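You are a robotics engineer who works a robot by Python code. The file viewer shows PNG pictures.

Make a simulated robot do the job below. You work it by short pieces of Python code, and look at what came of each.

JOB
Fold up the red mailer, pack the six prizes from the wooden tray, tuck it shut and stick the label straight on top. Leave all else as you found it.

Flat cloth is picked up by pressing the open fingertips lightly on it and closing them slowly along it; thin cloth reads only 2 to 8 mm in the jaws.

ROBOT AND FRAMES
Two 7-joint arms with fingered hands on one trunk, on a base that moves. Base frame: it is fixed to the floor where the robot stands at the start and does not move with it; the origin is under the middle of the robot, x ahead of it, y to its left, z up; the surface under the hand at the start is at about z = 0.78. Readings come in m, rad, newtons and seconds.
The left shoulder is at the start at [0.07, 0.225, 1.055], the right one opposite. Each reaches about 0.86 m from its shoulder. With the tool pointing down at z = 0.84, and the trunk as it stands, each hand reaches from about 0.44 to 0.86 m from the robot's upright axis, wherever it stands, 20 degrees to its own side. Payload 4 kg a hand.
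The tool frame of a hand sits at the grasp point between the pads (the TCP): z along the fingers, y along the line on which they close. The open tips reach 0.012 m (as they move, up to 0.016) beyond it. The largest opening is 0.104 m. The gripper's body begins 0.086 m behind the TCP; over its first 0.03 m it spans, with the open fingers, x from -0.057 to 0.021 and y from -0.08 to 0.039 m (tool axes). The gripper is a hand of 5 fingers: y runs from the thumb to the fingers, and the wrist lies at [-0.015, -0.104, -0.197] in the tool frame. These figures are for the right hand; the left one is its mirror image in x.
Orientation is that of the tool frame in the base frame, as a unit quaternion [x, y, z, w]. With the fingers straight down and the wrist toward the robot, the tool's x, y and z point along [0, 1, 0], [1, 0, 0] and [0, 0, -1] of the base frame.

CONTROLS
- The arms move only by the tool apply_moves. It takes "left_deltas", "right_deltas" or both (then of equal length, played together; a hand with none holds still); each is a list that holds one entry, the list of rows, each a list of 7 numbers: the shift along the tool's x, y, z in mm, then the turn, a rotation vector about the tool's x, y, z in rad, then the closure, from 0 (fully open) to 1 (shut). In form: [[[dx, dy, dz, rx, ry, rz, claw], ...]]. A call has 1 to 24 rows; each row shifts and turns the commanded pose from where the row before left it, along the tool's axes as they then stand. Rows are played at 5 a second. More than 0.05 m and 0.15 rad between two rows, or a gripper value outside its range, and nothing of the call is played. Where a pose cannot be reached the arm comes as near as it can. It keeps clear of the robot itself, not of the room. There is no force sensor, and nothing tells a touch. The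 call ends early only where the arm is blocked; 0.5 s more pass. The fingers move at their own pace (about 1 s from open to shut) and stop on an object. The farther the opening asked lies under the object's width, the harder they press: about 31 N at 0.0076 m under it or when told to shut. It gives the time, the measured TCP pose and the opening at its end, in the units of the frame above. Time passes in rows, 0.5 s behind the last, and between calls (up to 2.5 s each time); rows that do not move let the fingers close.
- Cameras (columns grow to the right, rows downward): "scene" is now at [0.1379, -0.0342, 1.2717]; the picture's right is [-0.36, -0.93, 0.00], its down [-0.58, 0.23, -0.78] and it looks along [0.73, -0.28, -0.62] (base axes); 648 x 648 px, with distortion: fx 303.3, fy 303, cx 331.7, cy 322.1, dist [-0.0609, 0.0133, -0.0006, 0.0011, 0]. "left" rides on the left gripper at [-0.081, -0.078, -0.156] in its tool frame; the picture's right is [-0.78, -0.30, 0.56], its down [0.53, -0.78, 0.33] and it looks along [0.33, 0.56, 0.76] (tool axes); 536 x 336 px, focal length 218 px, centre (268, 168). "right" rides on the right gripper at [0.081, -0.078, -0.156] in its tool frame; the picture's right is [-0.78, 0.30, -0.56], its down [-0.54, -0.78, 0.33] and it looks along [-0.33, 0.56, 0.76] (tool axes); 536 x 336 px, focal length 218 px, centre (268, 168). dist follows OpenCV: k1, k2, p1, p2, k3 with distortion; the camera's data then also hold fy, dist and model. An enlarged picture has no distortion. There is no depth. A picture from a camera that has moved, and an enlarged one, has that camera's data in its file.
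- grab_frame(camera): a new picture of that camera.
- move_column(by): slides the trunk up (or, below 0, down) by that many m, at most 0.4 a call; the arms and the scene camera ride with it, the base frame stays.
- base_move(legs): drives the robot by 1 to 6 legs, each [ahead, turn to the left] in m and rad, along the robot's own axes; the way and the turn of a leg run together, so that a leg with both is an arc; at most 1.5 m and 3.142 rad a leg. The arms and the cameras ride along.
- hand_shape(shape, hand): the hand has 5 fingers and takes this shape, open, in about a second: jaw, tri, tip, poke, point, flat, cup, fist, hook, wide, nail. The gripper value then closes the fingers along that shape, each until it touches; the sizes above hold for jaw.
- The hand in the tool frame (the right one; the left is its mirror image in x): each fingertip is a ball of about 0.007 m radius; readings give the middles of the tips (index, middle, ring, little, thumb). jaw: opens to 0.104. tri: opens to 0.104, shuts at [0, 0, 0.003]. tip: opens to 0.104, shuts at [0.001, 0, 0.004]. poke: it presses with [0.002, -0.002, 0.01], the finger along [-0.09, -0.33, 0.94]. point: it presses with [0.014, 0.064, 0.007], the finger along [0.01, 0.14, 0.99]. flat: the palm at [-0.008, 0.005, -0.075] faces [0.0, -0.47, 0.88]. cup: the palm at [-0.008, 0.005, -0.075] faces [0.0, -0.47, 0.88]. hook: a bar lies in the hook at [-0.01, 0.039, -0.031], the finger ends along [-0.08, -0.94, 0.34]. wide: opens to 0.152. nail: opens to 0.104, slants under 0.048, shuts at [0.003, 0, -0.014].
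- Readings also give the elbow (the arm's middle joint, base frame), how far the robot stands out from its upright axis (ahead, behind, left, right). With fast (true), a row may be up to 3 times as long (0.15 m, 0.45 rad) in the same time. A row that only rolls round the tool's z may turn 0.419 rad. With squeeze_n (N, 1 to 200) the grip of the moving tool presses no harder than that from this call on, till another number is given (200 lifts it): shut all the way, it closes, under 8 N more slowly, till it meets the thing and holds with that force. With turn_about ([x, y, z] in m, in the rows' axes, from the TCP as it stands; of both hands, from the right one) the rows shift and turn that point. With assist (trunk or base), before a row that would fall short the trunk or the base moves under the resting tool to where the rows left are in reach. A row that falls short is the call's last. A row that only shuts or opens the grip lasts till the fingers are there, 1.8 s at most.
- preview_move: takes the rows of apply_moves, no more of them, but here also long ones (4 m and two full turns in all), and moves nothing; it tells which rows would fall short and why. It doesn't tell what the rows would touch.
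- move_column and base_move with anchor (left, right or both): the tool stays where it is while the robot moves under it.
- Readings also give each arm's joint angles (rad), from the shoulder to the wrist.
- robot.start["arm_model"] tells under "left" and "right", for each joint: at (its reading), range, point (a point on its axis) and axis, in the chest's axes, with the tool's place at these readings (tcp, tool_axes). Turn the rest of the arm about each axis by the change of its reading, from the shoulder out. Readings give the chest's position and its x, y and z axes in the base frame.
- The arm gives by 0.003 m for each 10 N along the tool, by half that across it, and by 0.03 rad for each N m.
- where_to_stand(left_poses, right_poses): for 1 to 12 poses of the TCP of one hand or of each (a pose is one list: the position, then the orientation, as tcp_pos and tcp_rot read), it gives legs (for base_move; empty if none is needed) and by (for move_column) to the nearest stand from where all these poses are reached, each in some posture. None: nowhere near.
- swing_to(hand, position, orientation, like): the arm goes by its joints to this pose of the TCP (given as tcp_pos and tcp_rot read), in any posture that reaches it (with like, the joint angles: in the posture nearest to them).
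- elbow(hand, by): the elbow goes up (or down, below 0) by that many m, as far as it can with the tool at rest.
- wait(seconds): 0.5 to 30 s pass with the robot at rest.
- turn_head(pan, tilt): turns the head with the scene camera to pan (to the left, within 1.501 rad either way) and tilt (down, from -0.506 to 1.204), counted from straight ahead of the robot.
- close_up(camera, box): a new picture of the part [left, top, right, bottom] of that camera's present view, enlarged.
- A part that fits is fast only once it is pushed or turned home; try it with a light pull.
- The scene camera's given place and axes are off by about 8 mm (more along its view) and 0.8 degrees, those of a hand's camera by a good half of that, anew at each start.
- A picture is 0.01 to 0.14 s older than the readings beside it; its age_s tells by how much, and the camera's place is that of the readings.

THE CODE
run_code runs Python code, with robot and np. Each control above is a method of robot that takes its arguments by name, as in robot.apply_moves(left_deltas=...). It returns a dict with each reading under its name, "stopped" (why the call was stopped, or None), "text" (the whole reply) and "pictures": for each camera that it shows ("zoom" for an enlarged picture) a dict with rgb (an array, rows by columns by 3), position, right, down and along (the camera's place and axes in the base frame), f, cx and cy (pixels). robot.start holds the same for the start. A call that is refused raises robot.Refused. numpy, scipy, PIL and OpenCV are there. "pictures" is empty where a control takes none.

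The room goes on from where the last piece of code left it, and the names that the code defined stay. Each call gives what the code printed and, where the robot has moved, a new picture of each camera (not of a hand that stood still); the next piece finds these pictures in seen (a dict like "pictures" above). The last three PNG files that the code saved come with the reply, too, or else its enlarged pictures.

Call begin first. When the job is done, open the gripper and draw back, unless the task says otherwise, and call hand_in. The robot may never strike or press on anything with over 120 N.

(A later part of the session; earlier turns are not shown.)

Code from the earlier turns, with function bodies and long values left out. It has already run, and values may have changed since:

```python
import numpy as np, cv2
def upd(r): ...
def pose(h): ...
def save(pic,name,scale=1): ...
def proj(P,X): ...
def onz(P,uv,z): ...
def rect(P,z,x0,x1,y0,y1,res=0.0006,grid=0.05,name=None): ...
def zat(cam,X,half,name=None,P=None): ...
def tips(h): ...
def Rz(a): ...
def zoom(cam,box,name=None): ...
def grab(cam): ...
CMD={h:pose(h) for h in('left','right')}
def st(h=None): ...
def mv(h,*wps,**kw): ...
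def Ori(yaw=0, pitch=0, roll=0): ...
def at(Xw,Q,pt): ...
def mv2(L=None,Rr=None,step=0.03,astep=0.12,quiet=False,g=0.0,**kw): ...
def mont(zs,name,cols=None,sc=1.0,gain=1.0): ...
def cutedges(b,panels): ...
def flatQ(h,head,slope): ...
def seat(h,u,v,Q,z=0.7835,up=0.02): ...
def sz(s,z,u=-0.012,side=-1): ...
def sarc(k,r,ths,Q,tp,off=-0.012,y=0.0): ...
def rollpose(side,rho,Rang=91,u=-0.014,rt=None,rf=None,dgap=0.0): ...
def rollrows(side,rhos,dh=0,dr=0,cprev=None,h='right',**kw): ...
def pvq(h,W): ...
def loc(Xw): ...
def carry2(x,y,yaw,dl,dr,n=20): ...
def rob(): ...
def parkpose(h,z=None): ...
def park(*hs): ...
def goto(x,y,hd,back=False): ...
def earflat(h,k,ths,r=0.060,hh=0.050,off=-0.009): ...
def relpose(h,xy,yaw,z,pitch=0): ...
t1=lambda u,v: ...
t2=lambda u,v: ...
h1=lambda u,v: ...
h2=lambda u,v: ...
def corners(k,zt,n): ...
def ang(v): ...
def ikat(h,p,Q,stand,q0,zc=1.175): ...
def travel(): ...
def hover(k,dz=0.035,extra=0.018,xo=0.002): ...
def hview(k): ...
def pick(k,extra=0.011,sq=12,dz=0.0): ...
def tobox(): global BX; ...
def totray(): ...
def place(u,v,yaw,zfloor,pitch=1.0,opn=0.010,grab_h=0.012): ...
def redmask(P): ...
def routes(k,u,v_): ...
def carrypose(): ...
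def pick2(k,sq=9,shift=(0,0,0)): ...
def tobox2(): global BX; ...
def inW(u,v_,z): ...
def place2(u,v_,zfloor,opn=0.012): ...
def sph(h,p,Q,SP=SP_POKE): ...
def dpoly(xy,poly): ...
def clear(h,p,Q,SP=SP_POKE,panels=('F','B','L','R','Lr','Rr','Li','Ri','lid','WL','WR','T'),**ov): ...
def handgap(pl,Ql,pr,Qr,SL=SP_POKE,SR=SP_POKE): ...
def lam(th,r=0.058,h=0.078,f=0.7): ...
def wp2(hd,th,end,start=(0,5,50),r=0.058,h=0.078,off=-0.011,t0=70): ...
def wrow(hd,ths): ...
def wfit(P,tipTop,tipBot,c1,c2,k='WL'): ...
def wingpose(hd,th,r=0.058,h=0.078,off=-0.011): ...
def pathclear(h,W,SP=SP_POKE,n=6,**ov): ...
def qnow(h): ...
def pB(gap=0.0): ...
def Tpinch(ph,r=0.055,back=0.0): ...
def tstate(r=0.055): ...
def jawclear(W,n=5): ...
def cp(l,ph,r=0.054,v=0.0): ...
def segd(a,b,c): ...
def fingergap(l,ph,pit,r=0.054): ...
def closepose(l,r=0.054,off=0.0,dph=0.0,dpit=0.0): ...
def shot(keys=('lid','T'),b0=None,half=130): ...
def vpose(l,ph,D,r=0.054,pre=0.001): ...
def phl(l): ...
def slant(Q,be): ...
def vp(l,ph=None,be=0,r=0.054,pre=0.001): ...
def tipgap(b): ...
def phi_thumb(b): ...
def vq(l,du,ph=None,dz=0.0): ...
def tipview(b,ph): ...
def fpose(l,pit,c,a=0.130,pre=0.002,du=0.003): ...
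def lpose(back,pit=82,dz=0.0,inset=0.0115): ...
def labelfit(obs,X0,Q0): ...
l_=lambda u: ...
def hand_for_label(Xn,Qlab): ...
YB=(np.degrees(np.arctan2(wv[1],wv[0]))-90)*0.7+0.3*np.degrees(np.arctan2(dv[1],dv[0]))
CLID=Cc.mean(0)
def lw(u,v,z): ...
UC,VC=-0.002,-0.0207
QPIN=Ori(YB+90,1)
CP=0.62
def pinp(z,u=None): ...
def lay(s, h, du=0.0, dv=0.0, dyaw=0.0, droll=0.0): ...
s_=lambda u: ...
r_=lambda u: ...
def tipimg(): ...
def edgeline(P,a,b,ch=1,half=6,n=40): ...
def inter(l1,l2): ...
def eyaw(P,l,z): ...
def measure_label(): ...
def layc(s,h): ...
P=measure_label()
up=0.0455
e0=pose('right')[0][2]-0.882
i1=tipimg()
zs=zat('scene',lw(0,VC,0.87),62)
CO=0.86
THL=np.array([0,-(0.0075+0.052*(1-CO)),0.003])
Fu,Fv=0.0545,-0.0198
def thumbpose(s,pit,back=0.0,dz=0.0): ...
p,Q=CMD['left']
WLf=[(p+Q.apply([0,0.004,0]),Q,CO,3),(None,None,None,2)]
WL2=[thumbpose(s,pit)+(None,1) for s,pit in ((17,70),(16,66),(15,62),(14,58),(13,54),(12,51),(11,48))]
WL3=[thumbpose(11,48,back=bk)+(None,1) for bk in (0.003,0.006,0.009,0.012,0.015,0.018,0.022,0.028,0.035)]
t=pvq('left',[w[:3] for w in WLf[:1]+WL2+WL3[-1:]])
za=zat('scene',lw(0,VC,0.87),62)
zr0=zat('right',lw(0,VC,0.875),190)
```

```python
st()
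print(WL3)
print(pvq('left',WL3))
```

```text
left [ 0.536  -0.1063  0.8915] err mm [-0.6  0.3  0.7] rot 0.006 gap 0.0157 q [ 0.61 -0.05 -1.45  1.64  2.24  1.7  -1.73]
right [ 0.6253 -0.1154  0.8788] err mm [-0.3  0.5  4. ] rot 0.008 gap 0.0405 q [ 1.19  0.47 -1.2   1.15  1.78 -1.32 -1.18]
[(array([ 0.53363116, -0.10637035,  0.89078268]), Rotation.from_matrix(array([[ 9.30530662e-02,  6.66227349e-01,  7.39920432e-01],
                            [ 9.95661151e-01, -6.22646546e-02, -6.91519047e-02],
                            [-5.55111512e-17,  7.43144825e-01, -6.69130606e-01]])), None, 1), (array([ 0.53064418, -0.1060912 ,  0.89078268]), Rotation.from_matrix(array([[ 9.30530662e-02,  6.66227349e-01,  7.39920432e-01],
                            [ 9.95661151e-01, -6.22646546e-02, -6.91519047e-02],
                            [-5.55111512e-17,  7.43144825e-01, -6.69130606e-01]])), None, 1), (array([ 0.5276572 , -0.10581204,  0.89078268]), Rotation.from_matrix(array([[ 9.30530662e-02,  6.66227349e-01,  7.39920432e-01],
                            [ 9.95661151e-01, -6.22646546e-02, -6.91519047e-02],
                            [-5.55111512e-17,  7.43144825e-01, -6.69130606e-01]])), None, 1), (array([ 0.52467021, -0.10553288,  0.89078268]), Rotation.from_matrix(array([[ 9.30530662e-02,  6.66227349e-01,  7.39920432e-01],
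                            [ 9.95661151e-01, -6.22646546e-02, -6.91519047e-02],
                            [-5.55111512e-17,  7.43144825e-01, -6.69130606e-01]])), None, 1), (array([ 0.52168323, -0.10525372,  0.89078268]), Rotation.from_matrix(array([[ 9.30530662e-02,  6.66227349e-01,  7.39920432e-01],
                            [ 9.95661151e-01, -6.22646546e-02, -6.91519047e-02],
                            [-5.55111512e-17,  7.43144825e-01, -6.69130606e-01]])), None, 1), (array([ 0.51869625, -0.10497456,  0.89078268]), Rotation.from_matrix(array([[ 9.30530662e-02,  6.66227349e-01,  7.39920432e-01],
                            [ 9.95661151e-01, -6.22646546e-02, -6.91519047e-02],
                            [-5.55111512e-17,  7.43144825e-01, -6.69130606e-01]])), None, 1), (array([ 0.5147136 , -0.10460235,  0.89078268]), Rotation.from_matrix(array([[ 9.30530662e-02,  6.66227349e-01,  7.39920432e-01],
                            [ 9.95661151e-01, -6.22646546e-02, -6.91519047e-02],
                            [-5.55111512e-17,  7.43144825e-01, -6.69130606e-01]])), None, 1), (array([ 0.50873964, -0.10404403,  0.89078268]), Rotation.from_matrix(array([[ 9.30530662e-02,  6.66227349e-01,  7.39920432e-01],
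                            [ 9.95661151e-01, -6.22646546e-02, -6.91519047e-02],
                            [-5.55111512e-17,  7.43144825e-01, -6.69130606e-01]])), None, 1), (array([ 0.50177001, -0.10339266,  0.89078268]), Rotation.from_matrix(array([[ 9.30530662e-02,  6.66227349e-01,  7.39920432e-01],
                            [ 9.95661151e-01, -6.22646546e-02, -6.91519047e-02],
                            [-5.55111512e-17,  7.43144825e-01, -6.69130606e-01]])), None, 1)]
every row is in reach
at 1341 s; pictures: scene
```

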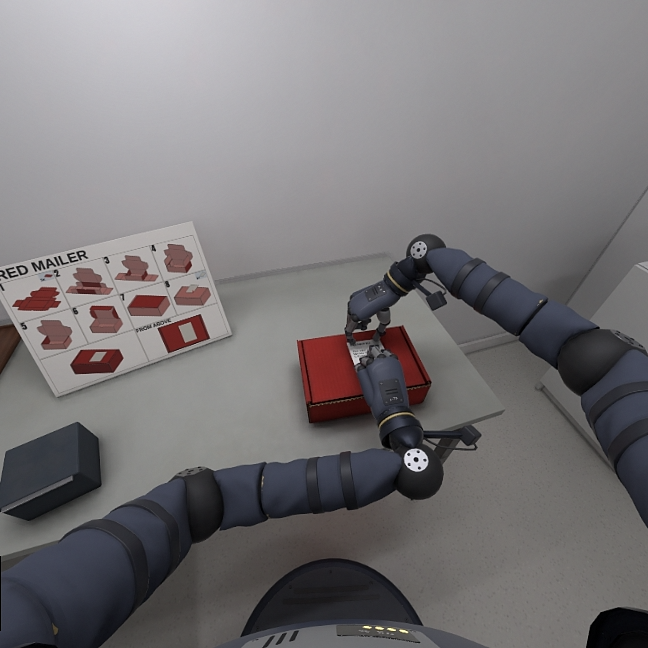

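```python
mv('left',*WL3)
st()
Ps=grab('scene'); Pl=grab('left'); Pr=grab('right')
z1=zat('scene',lw(UC,VC,0.864),70,P=Ps)
z2=zat('left',lw(UC,VC,0.864),110,P=Pl)
z3=zat('right',lw(UC,VC,0.864),110,P=Pr)
mont([z2,z3],'m2.png',cols=1)
save(z1,'m.png')
```

```text
left [ 0.5023 -0.1031  0.8924] err mm [0.5 0.3 1.6] rot 0.006 gap 0.0151 q [ 0.57 -0.07 -1.49  1.68  2.2   1.77 -1.75]
left [ 0.5023 -0.1031  0.8924] err mm [0.5 0.3 1.6] rot 0.006 gap 0.0151 q [ 0.57 -0.07 -1.49  1.68  2.2   1.77 -1.75]
right [ 0.6245 -0.1149  0.8752] err mm [-1.1  1.   0.4] rot 0.004 gap 0.0425 q [ 1.18  0.47 -1.2   1.15  1.79 -1.31 -1.18]
at 1343 s; pictures: scene, right, left, m2.png, m.png
```

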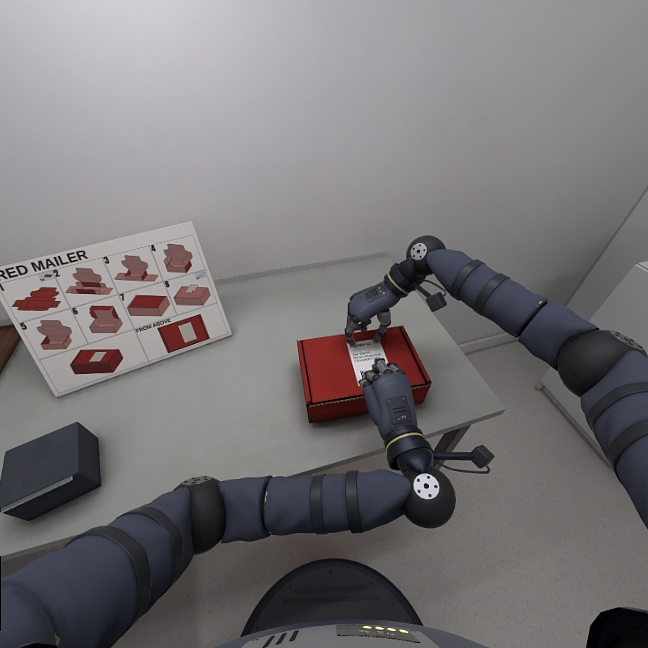

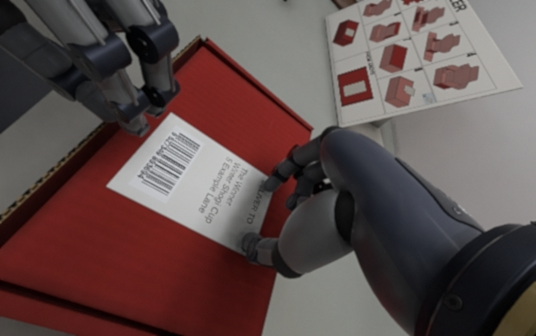

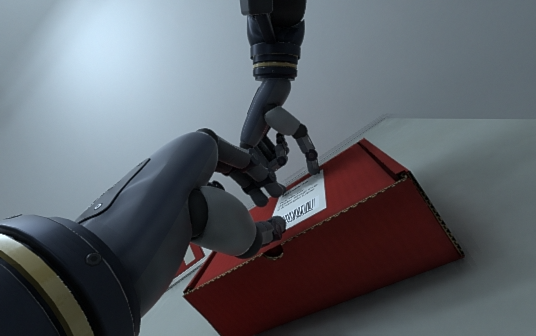

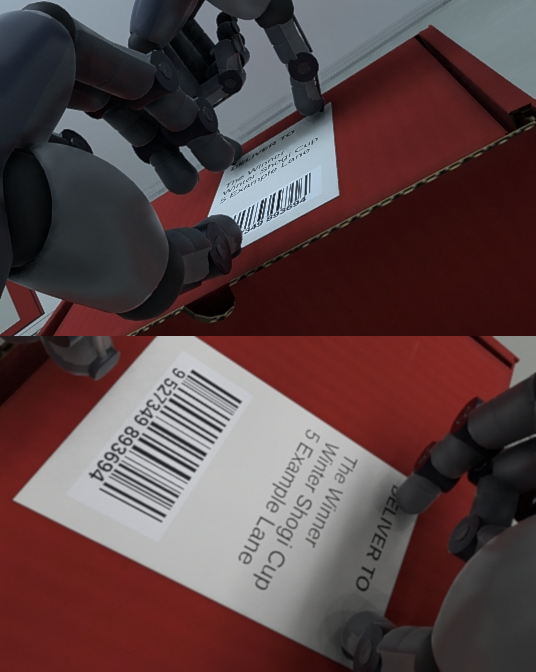

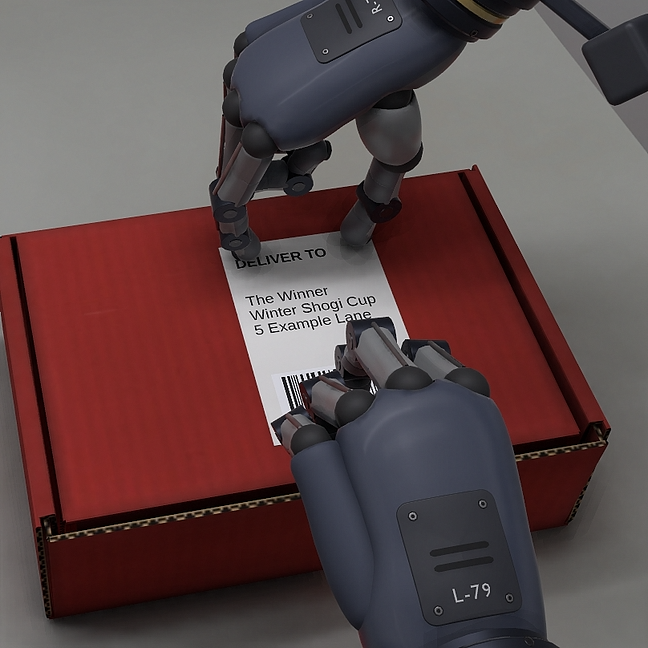

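```python
p,Q=pose('left')[:2]
print(p)
W=[(p+np.array([-0.01,0,0.04]),Q),(p+np.array([-0.02,0.03,0.09]),Q),(p+np.array([-0.02,0.20,0.11]),Q)]
r=pvq('left',W); print(r)
```

```text
[ 0.5023 -0.1031  0.8924]
left hand would fall short: row 3 (row 3: joint 4 at its end (1 is at the shoulder); short by 0.007 m and 0.0 rad; the last pose is in reach
at 1343 s; pictures: scene
```

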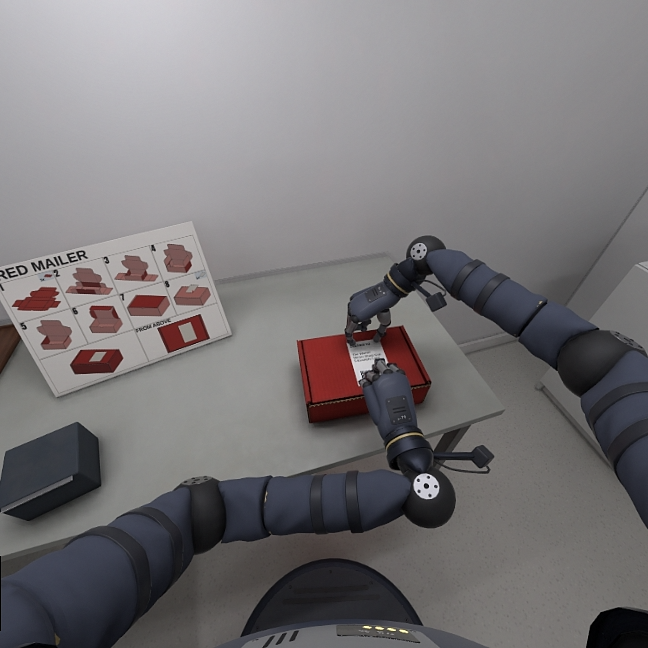

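```python
for yaw,pit,P3 in [(-40,48,[0.54,0.14,0.98]),(-30,30,[0.56,0.16,0.98]),(-50,40,[0.52,0.14,0.97])]:
    W=[(p+np.array([-0.01,0,0.04]),Q),(p+np.array([-0.01,0.03,0.08]),Q),(np.array(P3),Ori(yaw,pit))]
    print(yaw,pit,pvq('left',W))
save(np.zeros((8,8,3)),'m.png')
```

```text
-40 48 left hand would fall short: row 3 (row 3: joint 4 at its end (1 is at the shoulder); short by 0.055 m and 0.157 rad; the last pose is in rea
-30 30 left hand would fall short: row 3 (row 3: joint 4, 5 at its end (1 is at the shoulder); short by 0.074 m and 0.157 rad; the last pose is in 
-50 40 left hand would fall short: row 3 (row 3: joint 4 at its end (1 is at the shoulder); short by 0.085 m and 0.314 rad; the last pose is in rea
at 1343 s; pictures: scene, m.png
```

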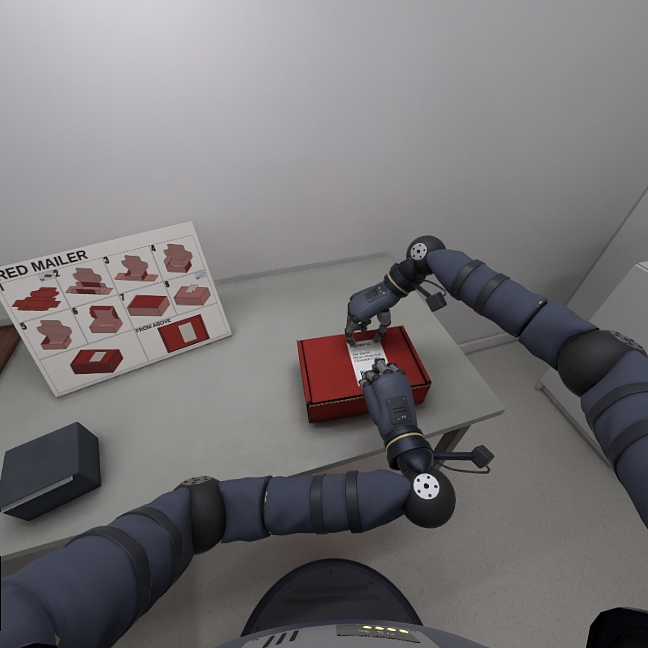

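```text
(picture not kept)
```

```python
for yaw,pit,P2,P3 in [(-10,48,[0.52,0.03,0.96],[0.63,0.14,0.96]),(-20,35,[0.52,0.03,0.96],[0.62,0.14,0.96]),(-5,30,[0.52,0.03,0.96],[0.62,0.16,0.95])]:
    W=[(p+np.array([-0.01,0,0.04]),Q),(p+np.array([-0.01,0.03,0.06]),Q),(np.array(P2),Q),(np.array(P3),Ori(yaw,pit))]
    print(yaw,pit,pvq('left',W))
save(np.zeros((8,8,3)),'m.png')
```

```text
-10 48 every row is in reach
-20 35 left hand would fall short: row 4 (row 4: joint 5 at its end (1 is at the shoulder); short by 0.025 m and 0.052 rad; another posture of the 
-5 30 every row is in reach
at 1343 s; pictures: scene, m.png
```

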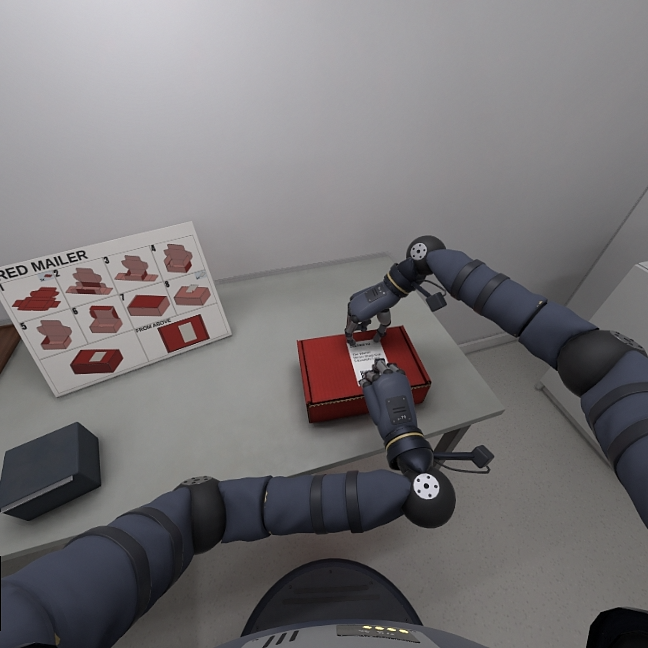

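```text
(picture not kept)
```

```python
W=[(p+np.array([-0.01,0,0.04]),Q),(p+np.array([-0.01,0.03,0.06]),Q),(np.array([0.52,0.03,0.96]),Q),(np.array([0.63,0.14,0.96]),Ori(-10,48))]
mv('left',*W,step=0.025)
st()
Ps=grab('scene')
z1=zat('scene',lw(0,0,0.864),75,P=Ps)
save(z1,'m.png')
rect(z1,0.864,0.47,0.70,-0.24,0.06,res=0.0004,name='m2.png')
```

```text
left [0.6305 0.1417 0.9594] err mm [ 0.5  1.7 -0.6] rot 0.006 gap 0.0151 q [ 0.46  0.76 -0.99  2.29  2.55  1.3  -1.83]
left [0.6305 0.1417 0.9594] err mm [ 0.5  1.7 -0.6] rot 0.006 gap 0.0151 q [ 0.46  0.76 -0.99  2.29  2.55  1.3  -1.83]
right [ 0.6248 -0.1147  0.8754] err mm [-0.8  1.2  0.6] rot 0.004 gap 0.0417 q [ 1.19  0.47 -1.2   1.15  1.79 -1.32 -1.18]
at 1346 s; pictures: scene, left, m.png, m2.png
```

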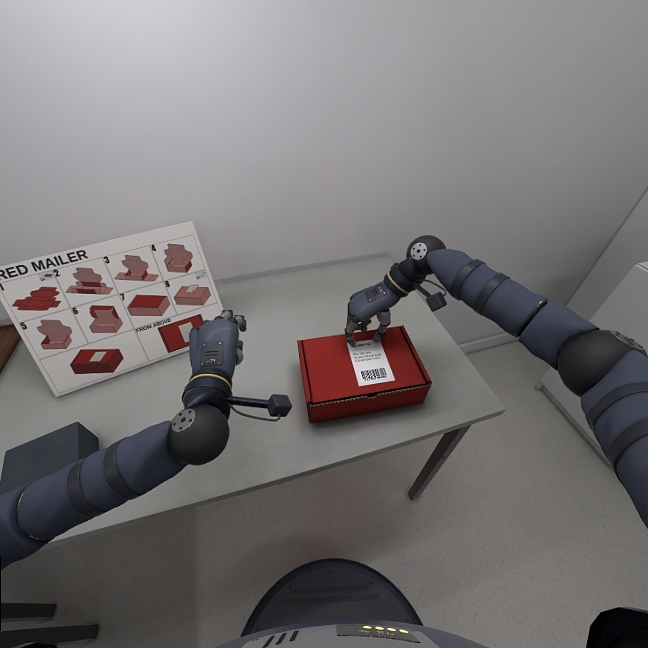

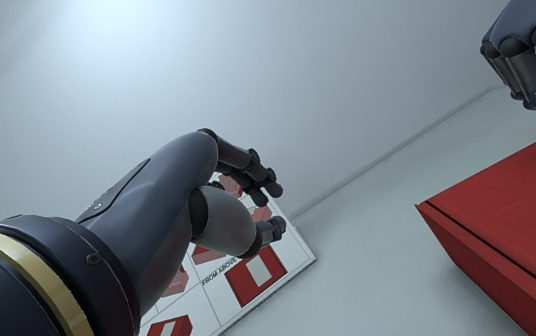

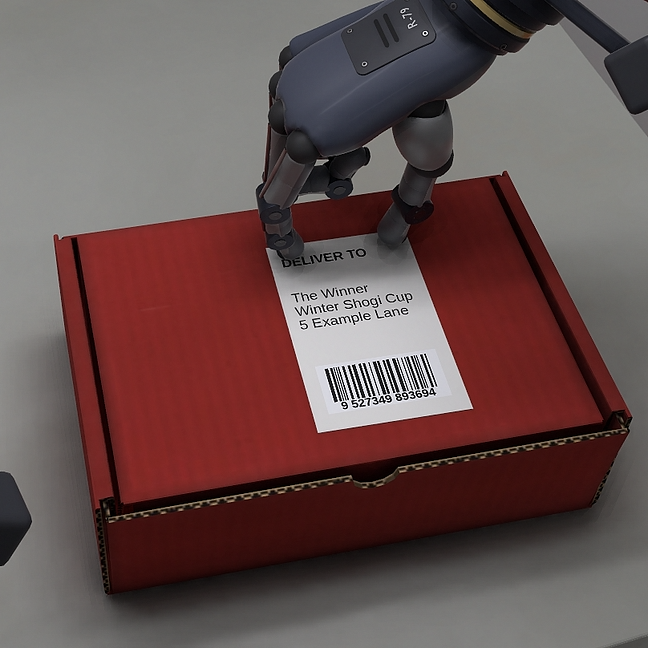

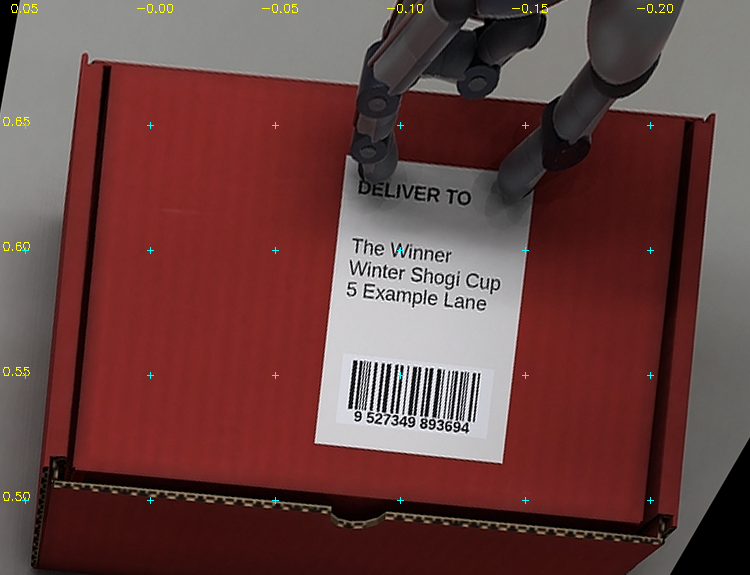

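```python
def lyaw(P,l,z):
    E=onz(P,np.array(l),z); d=E[0]-E[1]; return np.degrees(np.arctan2(d[1],d[0]))
z=0.8635
lL=edgeline(z1,(274,272),(317,432)); lR=edgeline(z1,(418,262),(473,409)); lN=edgeline(z1,(317,432),(473,409))
bL=edgeline(z1,(79,240),(122,500),ch=0,half=3); bR=edgeline(z1,(490,180),(602,420),ch=0,half=3)
bF=edgeline(z1,(124,503),(600,423),ch=0,half=4); bB=edgeline(z1,(80,237),(255,210),ch=1,half=5)
print('label L,R',lyaw(z1,lL,z),lyaw(z1,lR,z),'near',eyaw(z1,lN,z))
print('lid L,R',lyaw(z1,bL,z),lyaw(z1,bR,z),'front',eyaw(z1,bF,z),'back',eyaw(z1,bB,z))
c1=onz(z1,[inter(lL,lN)],0.863)[0]; c2=onz(z1,[inter(lR,lN)],0.863)[0]
for c in (c1,c2): print(Rz(np.radians(-YB)).apply(c-CLID).round(4))
save(np.zeros((8,8,3)),'m.png')
```

```text
label L,R -6.34564663768184 -6.593005666996541 near -6.114464469110672
lid L,R -5.488345554883473 -6.138810900609744 front -5.433929483354092 back -5.4586294461098674
[-0.0608  0.0196 -0.001 ]
[-0.0618 -0.0562 -0.001 ]
at 1346 s; pictures: m.png
```

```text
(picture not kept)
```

```python
print(pinp(0.871,0.0455))
W=[(pinp(0.872,0.0455),QPIN,CP,2),(pinp(0.8705,0.0455),QPIN,CP,2),(pinp(0.8705,0.0455),QPIN,CP,5)]
print(pvq('right',W))
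mv('right',*W)
print(tips('right'))
W=[(pinp(0.877,0.0455),QPIN,CP,2),(pinp(0.889,0.0455),QPIN,CP,2),(pinp(0.889,-0.003),QPIN,CP,3),(pinp(0.879,-0.003),QPIN,CP,2)]
print(pvq('right',W))
mv('right',*W)
z1=zat('scene',lw(0,0,0.864),75)
save(z1,'m.png')
```

```text
[ 0.62559941 -0.1158695   0.871     ]
every row is in reach
right [ 0.6265 -0.1146  0.8747] err mm [0.9 1.3 4.2] rot 0.009 gap 0.0407 q [ 1.19  0.47 -1.2   1.15  1.78 -1.31 -1.18]
[[ 0.62851533 -0.08863667  0.87106493]
 [ 0.63325597 -0.12021986  0.92099216]
 [ 0.65037356 -0.12460729  0.93036064]
 [ 0.6605667  -0.12692281  0.93710439]
 [ 0.62386661 -0.14224168  0.87131431]]
every row is in reach
right [ 0.5768 -0.1098  0.8783] err mm [-0.5  1.6 -0.7] rot 0.002 gap 0.0393 q [ 1.14  0.61 -1.2   1.42  1.77 -1.26 -1.06]
at 1351 s; pictures: scene, right, m.png
```

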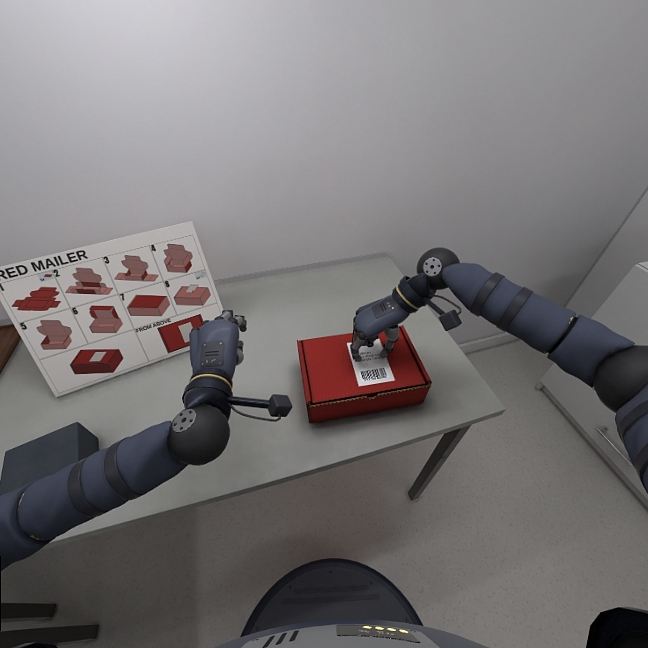

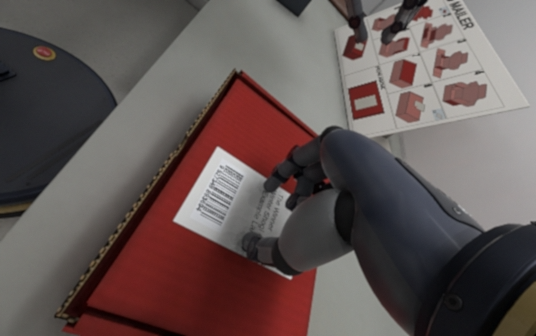

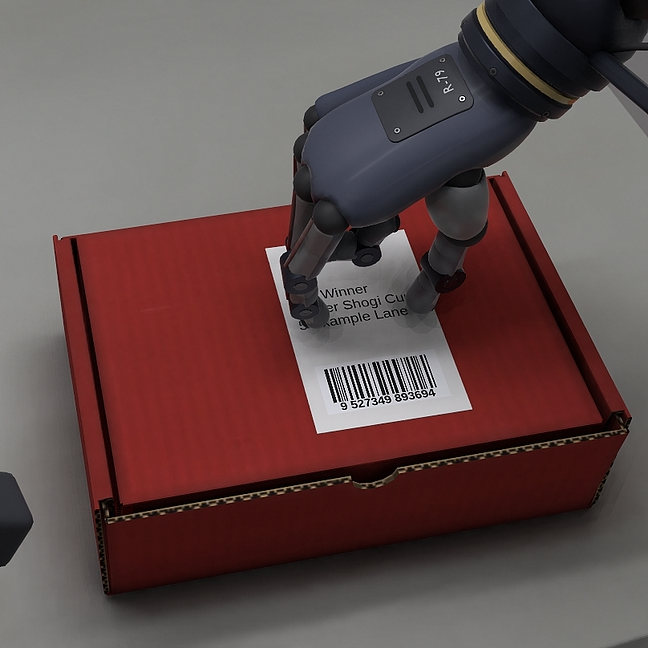

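```python
u=-0.003
W=[(pinp(0.873,u),QPIN,CP,2),(pinp(0.869,u),QPIN,CP,2),(pinp(0.869,u),QPIN,CP,8)]
print(pvq('right',W)); mv('right',*W); print(tips('right')[[0,4]])
u2=-0.048
W=[(pinp(0.876,u),QPIN,CP,2),(pinp(0.888,u),QPIN,CP,2),(pinp(0.888,u2),QPIN,CP,3),(pinp(0.877,u2),QPIN,CP,2)]
r=pvq('right',W); print(r)
if 'every row' in r:
    mv('right',*W)
    W=[(pinp(0.872,u2),QPIN,CP,2),(pinp(0.8685,u2),QPIN,CP,2),(pinp(0.8685,u2),QPIN,CP,8)]
    mv('right',*W); print(tips('right')[[0,4]])
z1=zat('scene',lw(0,0,0.864),75)
save(z1,'m.png')
```

```text
every row is in reach
right [ 0.5777 -0.1122  0.8725] err mm [ 0.4 -0.8  3.5] rot 0.008 gap 0.0407 q [ 1.13  0.6  -1.21  1.42  1.76 -1.26 -1.06]
[[ 0.57971551 -0.08622944  0.86891699]
 [ 0.57506709 -0.13983487  0.86905885]]
every row is in reach
right [ 0.533  -0.1065  0.8769] err mm [ 0.5  0.7 -0.1] rot 0.004 gap 0.04 q [ 1.08  0.71 -1.19  1.63  1.74 -1.22 -0.96]
right [ 0.532  -0.1055  0.8732] err mm [-0.5  1.7  4.7] rot 0.008 gap 0.0391 q [ 1.1   0.72 -1.23  1.63  1.74 -1.2  -0.97]
[[ 0.53396367 -0.07952549  0.86961685]
 [ 0.52986515 -0.13276249  0.86846619]]
at 1358 s; pictures: scene, right, m.png
```

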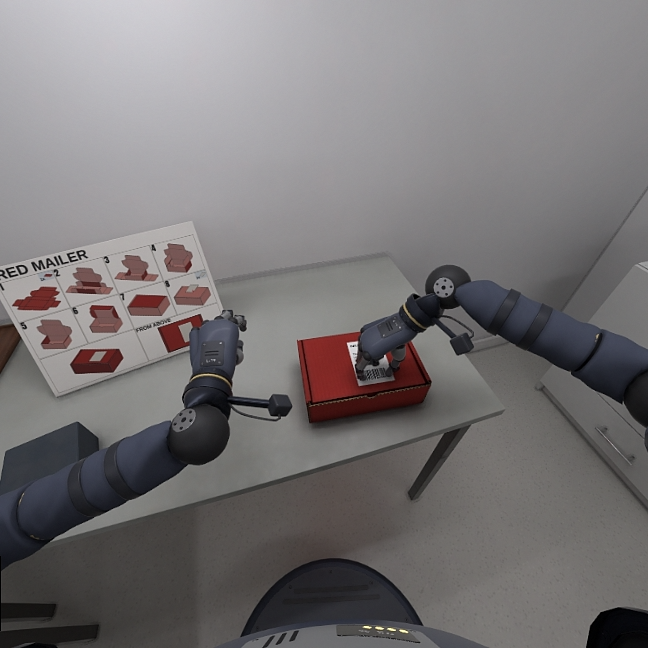

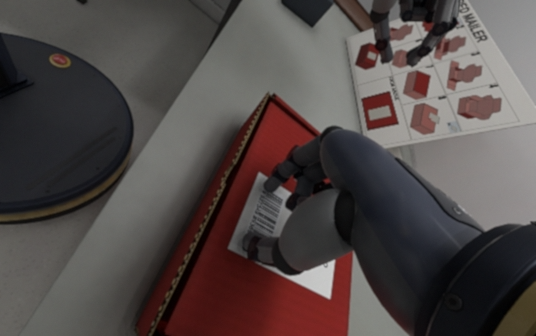

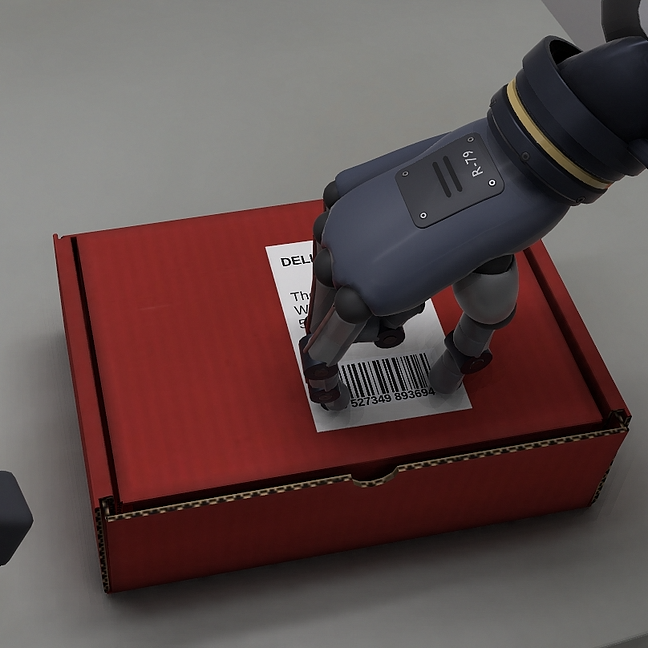

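```python
u=-0.048; C2=0.9
mv('right',(pinp(0.877,u),QPIN,CP,2),(pinp(0.888,u),QPIN,CP,2),(pinp(0.888,u),QPIN,C2,3))
print(tips('right')[[0,4]])
for u,zc in [(-0.046,0.8680),(-0.022,0.8675),(0.002,0.8680),(0.024,0.8688),(0.044,0.8700)]:
    W=[(pinp(0.886,u),QPIN,C2,2),(pinp(0.877,u),QPIN,C2,1),(pinp(0.873,u),QPIN,C2,1),(pinp(zc,u),QPIN,C2,2),(pinp(zc,u),QPIN,C2,4)]
    r=pvq('right',W)
    if 'every row' not in r: print(r); break
    mv('right',*W)
    mv('right',(pinp(0.877,u),QPIN,C2,1),(pinp(0.886,u),QPIN,C2,1),quiet=True)
z1=zat('scene',lw(0,0,0.864),75)
save(z1,'m.png')
```

```text
right [ 0.5325 -0.1058  0.8872] err mm [-0.   1.4 -0.8] rot 0.002 gap 0.0099 q [ 1.11  0.72 -1.21  1.64  1.76 -1.22 -0.95]
[[ 0.53263898 -0.09562601  0.88456169]
 [ 0.53125221 -0.11718541  0.88411528]]
right [ 0.5347 -0.1069  0.871 ] err mm [0.2 0.5 3. ] rot 0.006 gap 0.0115 q [ 1.09  0.71 -1.21  1.62  1.75 -1.21 -0.98]
right [ 0.5607 -0.108   0.8734] err mm [2.3 1.6 5.9] rot 0.008 gap 0.013 q [ 1.11  0.65 -1.2   1.51  1.75 -1.24 -1.02]
right [ 0.5821 -0.1101  0.8745] err mm [-0.2  1.7  6.5] rot 0.009 gap 0.0131 q [ 1.13  0.59 -1.2   1.39  1.76 -1.26 -1.08]
right [ 0.6052 -0.1121  0.875 ] err mm [1.  1.8 6.2] rot 0.006 gap 0.0132 q [ 1.15  0.52 -1.18  1.26  1.76 -1.3  -1.13]
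right [ 0.6243 -0.1153  0.8747] err mm [0.2 0.4 4.7] rot 0.006 gap 0.0144 q [ 1.18  0.47 -1.2   1.16  1.78 -1.31 -1.18]
at 1377 s; pictures: scene, right, m.png
```

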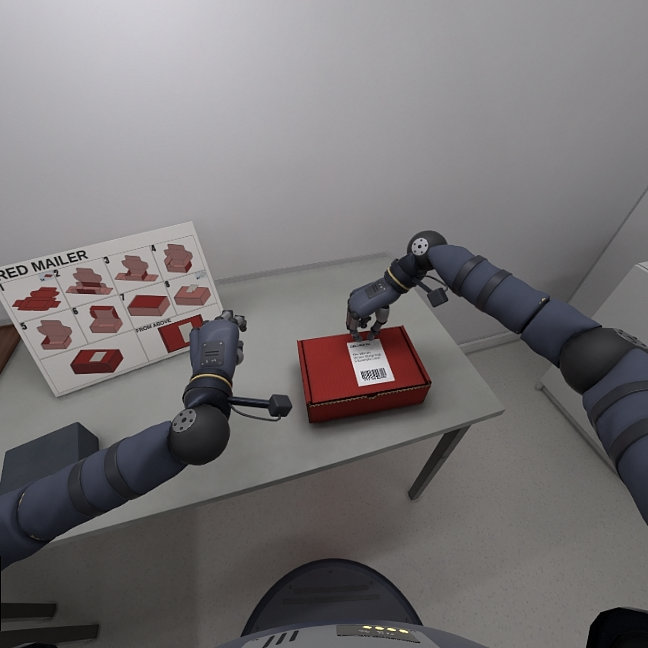

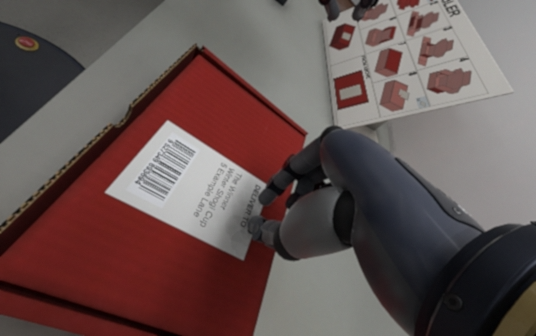

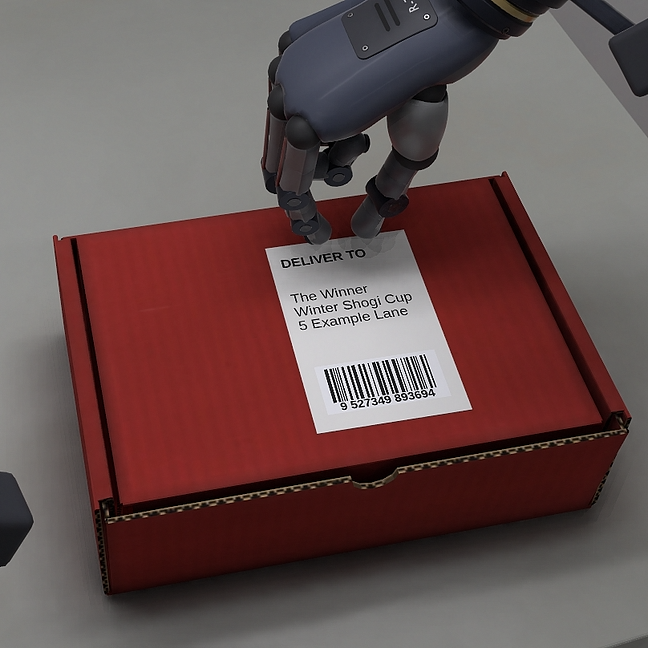

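```python
def meas():
    z1=zoom('scene',BOXZ)
    lL=edgeline(z1,(274,272),(317,432)); lR=edgeline(z1,(440,320),(473,409)); lN=edgeline(z1,(317,432),(473,409))
    bL=edgeline(z1,(79,240),(122,500),ch=0,half=3); bF=edgeline(z1,(124,503),(600,423),ch=0,half=4)
    a=onz(z1,[inter(lL,lN)],0.863)[0]; b=onz(z1,[inter(bL,bF)],0.863)[0]
    print('label yaw %.2f %.2f %.2f  lid %.2f %.2f'%(lyaw(z1,lL,z),lyaw(z1,lR,z),eyaw(z1,lN,z),lyaw(z1,bL,z),eyaw(z1,bF,z)),'label corner rel lid corner',Rz(np.radians(-YB)).apply(a-b).round(4),'lid corner',b.round(4))
    return z1
Ps=grab('scene'); uv=proj(Ps,lw(0,0,0.864))[0]; BOXZ=[uv[0]-75,uv[1]-75,uv[0]+75,uv[1]+75]
za=meas()
u=0.0
mv('right',(lw(u,VC+0.002,0.886),QPIN,C2,2),(lw(u,VC+0.002,0.877),QPIN,C2,2),(lw(u,VC+0.002,0.8735),QPIN,C2,3))
mv('right',(lw(u,VC-0.004,0.8735),QPIN,C2,5))
mv('right',(lw(u,VC-0.004,0.879),QPIN,C2,2),(lw(u,VC-0.004,0.888),QPIN,C2,2),(pinp(0.886,0.044),QPIN,C2,2))
zb=meas()
save(zb,'m.png')
```

```text
label yaw -6.38 -6.60 -6.12  lid -5.52 -5.42 label corner rel lid corner [ 0.0194 -0.0953  0.    ] lid corner [0.5133 0.0312 0.863 ]
right [ 0.5821 -0.1101  0.8756] err mm [ 1.6 -0.5  2.1] rot 0.005 gap 0.0114 q [ 1.14  0.6  -1.21  1.4   1.77 -1.25 -1.07]
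right [ 0.5803 -0.1139  0.8746] err mm [0.4 1.7 1.1] rot 0.003 gap 0.0127 q [ 1.14  0.6  -1.21  1.4   1.78 -1.26 -1.08]
right [ 0.6256 -0.1143  0.8846] err mm [ 1.5  1.4 -1.4] rot 0.003 gap 0.0132 q [ 1.2   0.48 -1.19  1.17  1.79 -1.33 -1.16]
label yaw -6.38 -6.67 -6.12  lid -5.51 -5.41 label corner rel lid corner [ 0.0194 -0.0954  0.    ] lid corner [0.5131 0.0313 0.863 ]
at 1382 s; pictures: scene, m.png
```

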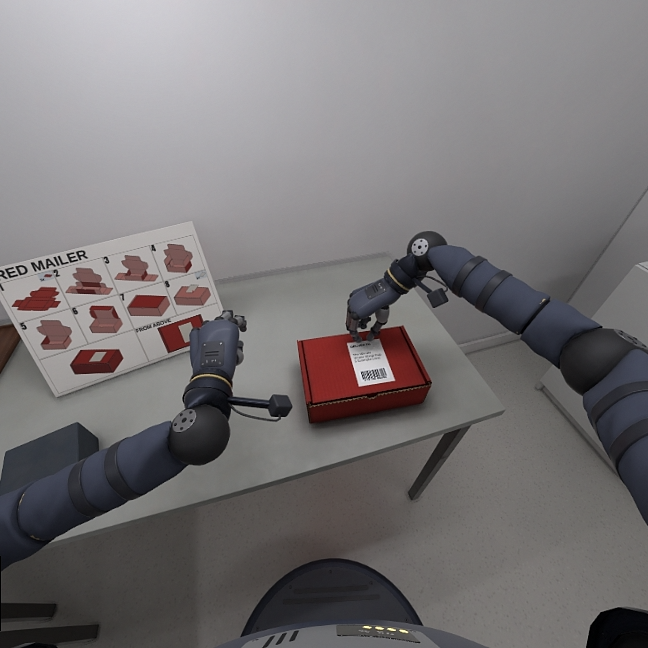

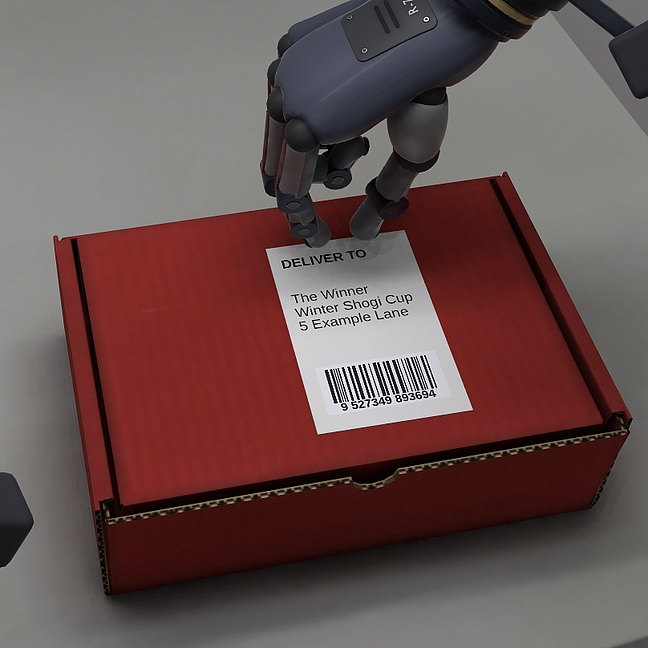

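```python
p,Q=pose('right')[:2]
W=[(p+np.array([-0.005,0,0.04]),QPIN,C2),(p+np.array([-0.03,-0.02,0.10]),QPIN,C2),(np.array([0.55,-0.30,1.0]),Ori(YB+60,10),0.0)]
r=pvq('right',W); print(r)
if 'every row' in r:
    mv('right',*W,step=0.03)
pl,Ql=pose('left')[:2]
W=[(pl+np.array([0,0,0.04]),Ql,0.0,6)]
r=pvq('left',W); print(r)
if 'every row' in r: mv('left',*W)
st()
z1=zat('scene',lw(0,0,0.85),75)
save(z1,'m.png')
```

```text
every row is in reach
right [ 0.5481 -0.2987  1.0026] err mm [-1.9  1.3  2.6] rot 0.007 gap 0.0919 q [ 1.13  1.09 -0.96  1.53  1.97 -1.22 -0.88]
every row is in reach
left [0.6317 0.1431 1.0002] err mm [1.  1.9 0.5] rot 0.002 gap 0.097 q [ 0.53  0.76 -0.95  2.36  2.66  1.37 -1.92]
left [0.6317 0.1431 1.0002] err mm [1.  1.9 0.5] rot 0.002 gap 0.097 q [ 0.53  0.76 -0.95  2.36  2.66  1.37 -1.92]
right [ 0.5489 -0.2992  0.9999] err mm [-1.1  0.8 -0.1] rot 0.009 gap 0.0925 q [ 1.13  1.08 -0.96  1.52  1.97 -1.22 -0.88]
at 1386 s; pictures: scene, right, left, m.png
```

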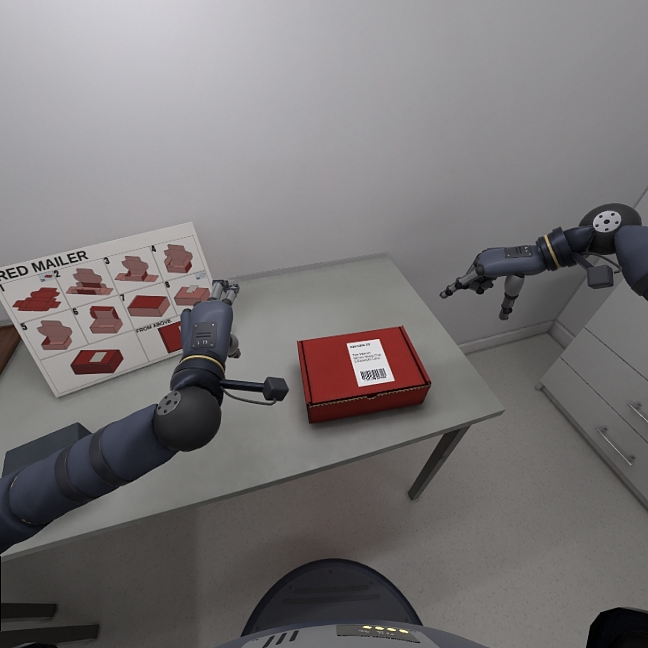

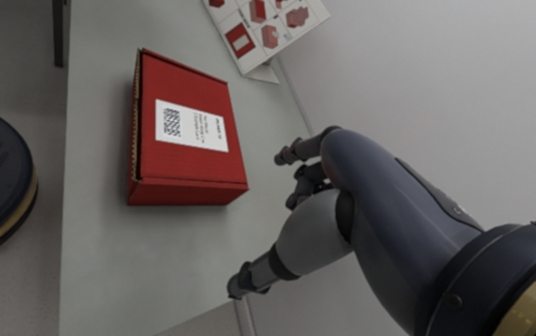

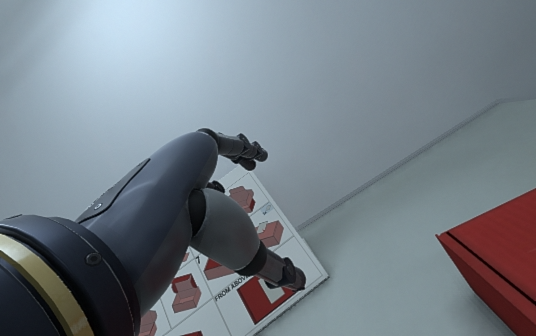

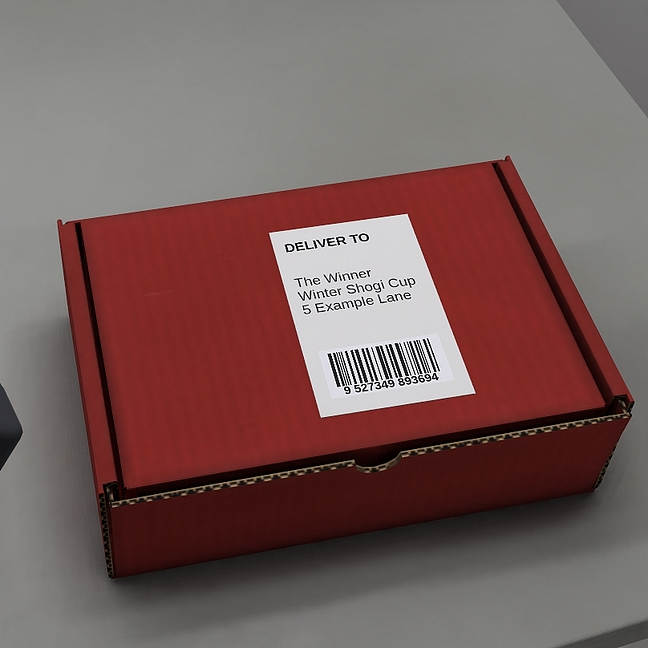

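```python
r=robot.base_move(legs=[[-0.10,0.0]]); upd(r); print(r['stopped'])
r=robot.wait(seconds=10); upd(r)
Ps=grab('scene')
zbx=zat('scene',lw(0,0,0.85),62,P=Ps)
zc=zat('scene',np.array([0.81,0.30,0.88]),75,P=Ps)
r=robot.turn_head(pan=0.95,tilt=0.62); upd(r)
Pl_=grab('scene')
mont([zbx,zc],'m.png'); save(Pl_,'m2.png')
st()
```

```text
None
left [0.5344 0.1657 1.0006] err mm [-96.3  24.5   0.9] rot 0.0 gap 0.0957 q [ 0.53  0.75 -0.95  2.36  2.66  1.37 -1.92]
right [ 0.4505 -0.2753  1.0012] err mm [-99.5  24.7   1.2] rot 0.009 gap 0.0925 q [ 1.13  1.08 -0.96  1.52  1.97 -1.22 -0.88]
at 1402 s; pictures: scene, right, left, m.png, m2.png
```

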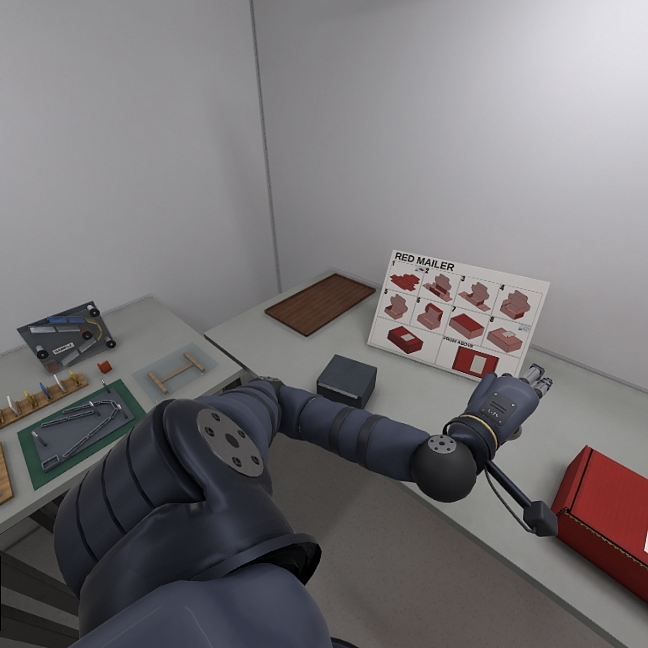

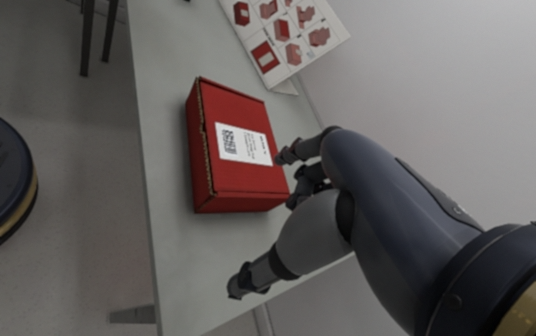

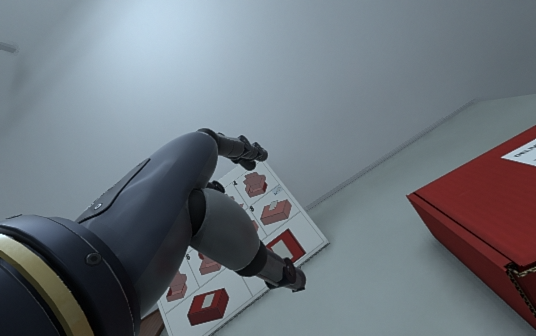

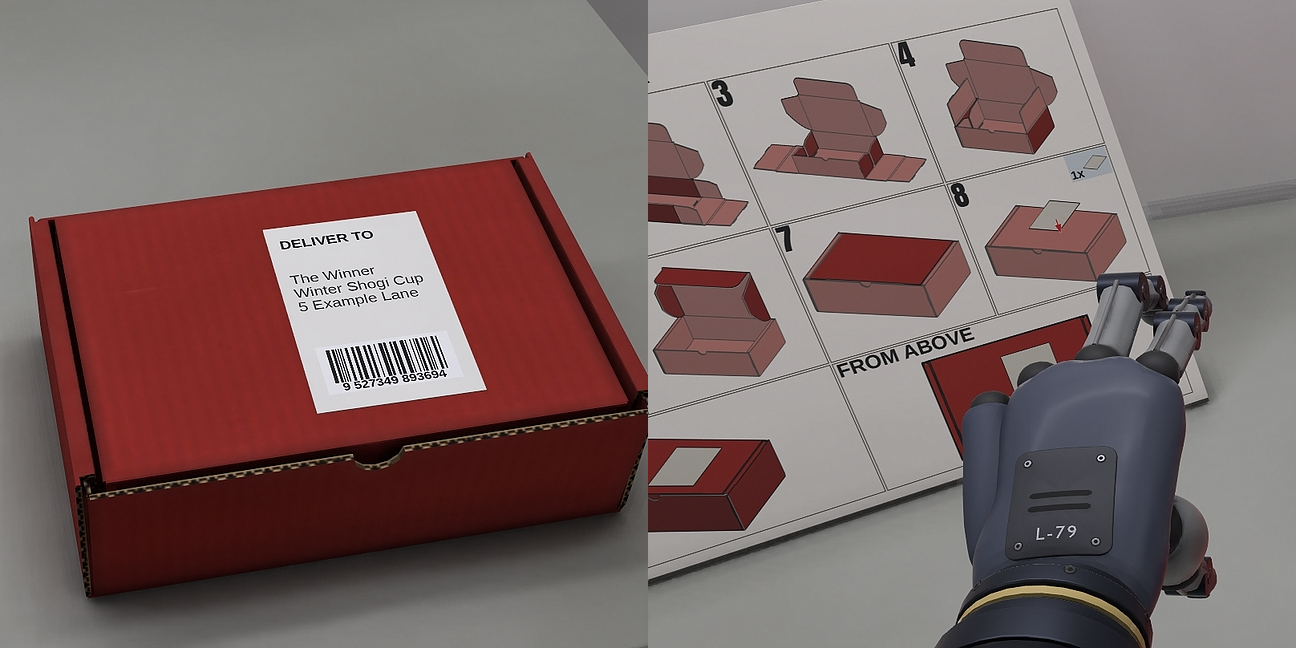

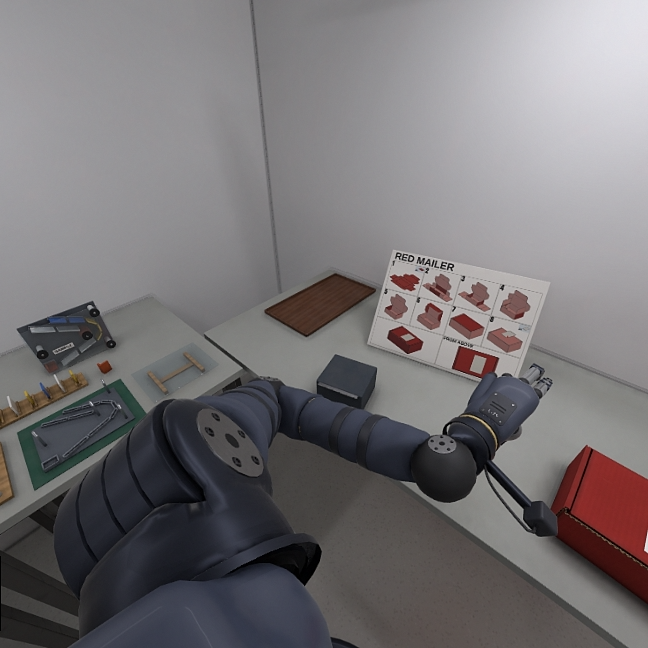

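```python
zc=zoom('scene',[436,322,516,402])
r=robot.turn_head(pan=-0.05,tilt=0.72); upd(r)
Ps=grab('scene')
zbx=zat('scene',lw(0,0,0.85),70,P=Ps)
top=rect(zbx,0.864,0.47,0.70,-0.24,0.06,res=0.0004,grid=0)
mont([zc,top],'m.png')
print(grab('left')['position'],grab('right')['position'])
```

```text
[0.34752439 0.1145036  1.05044021] [ 0.32605811 -0.30849306  1.14203491]
at 1408 s; pictures: scene, m.png
```

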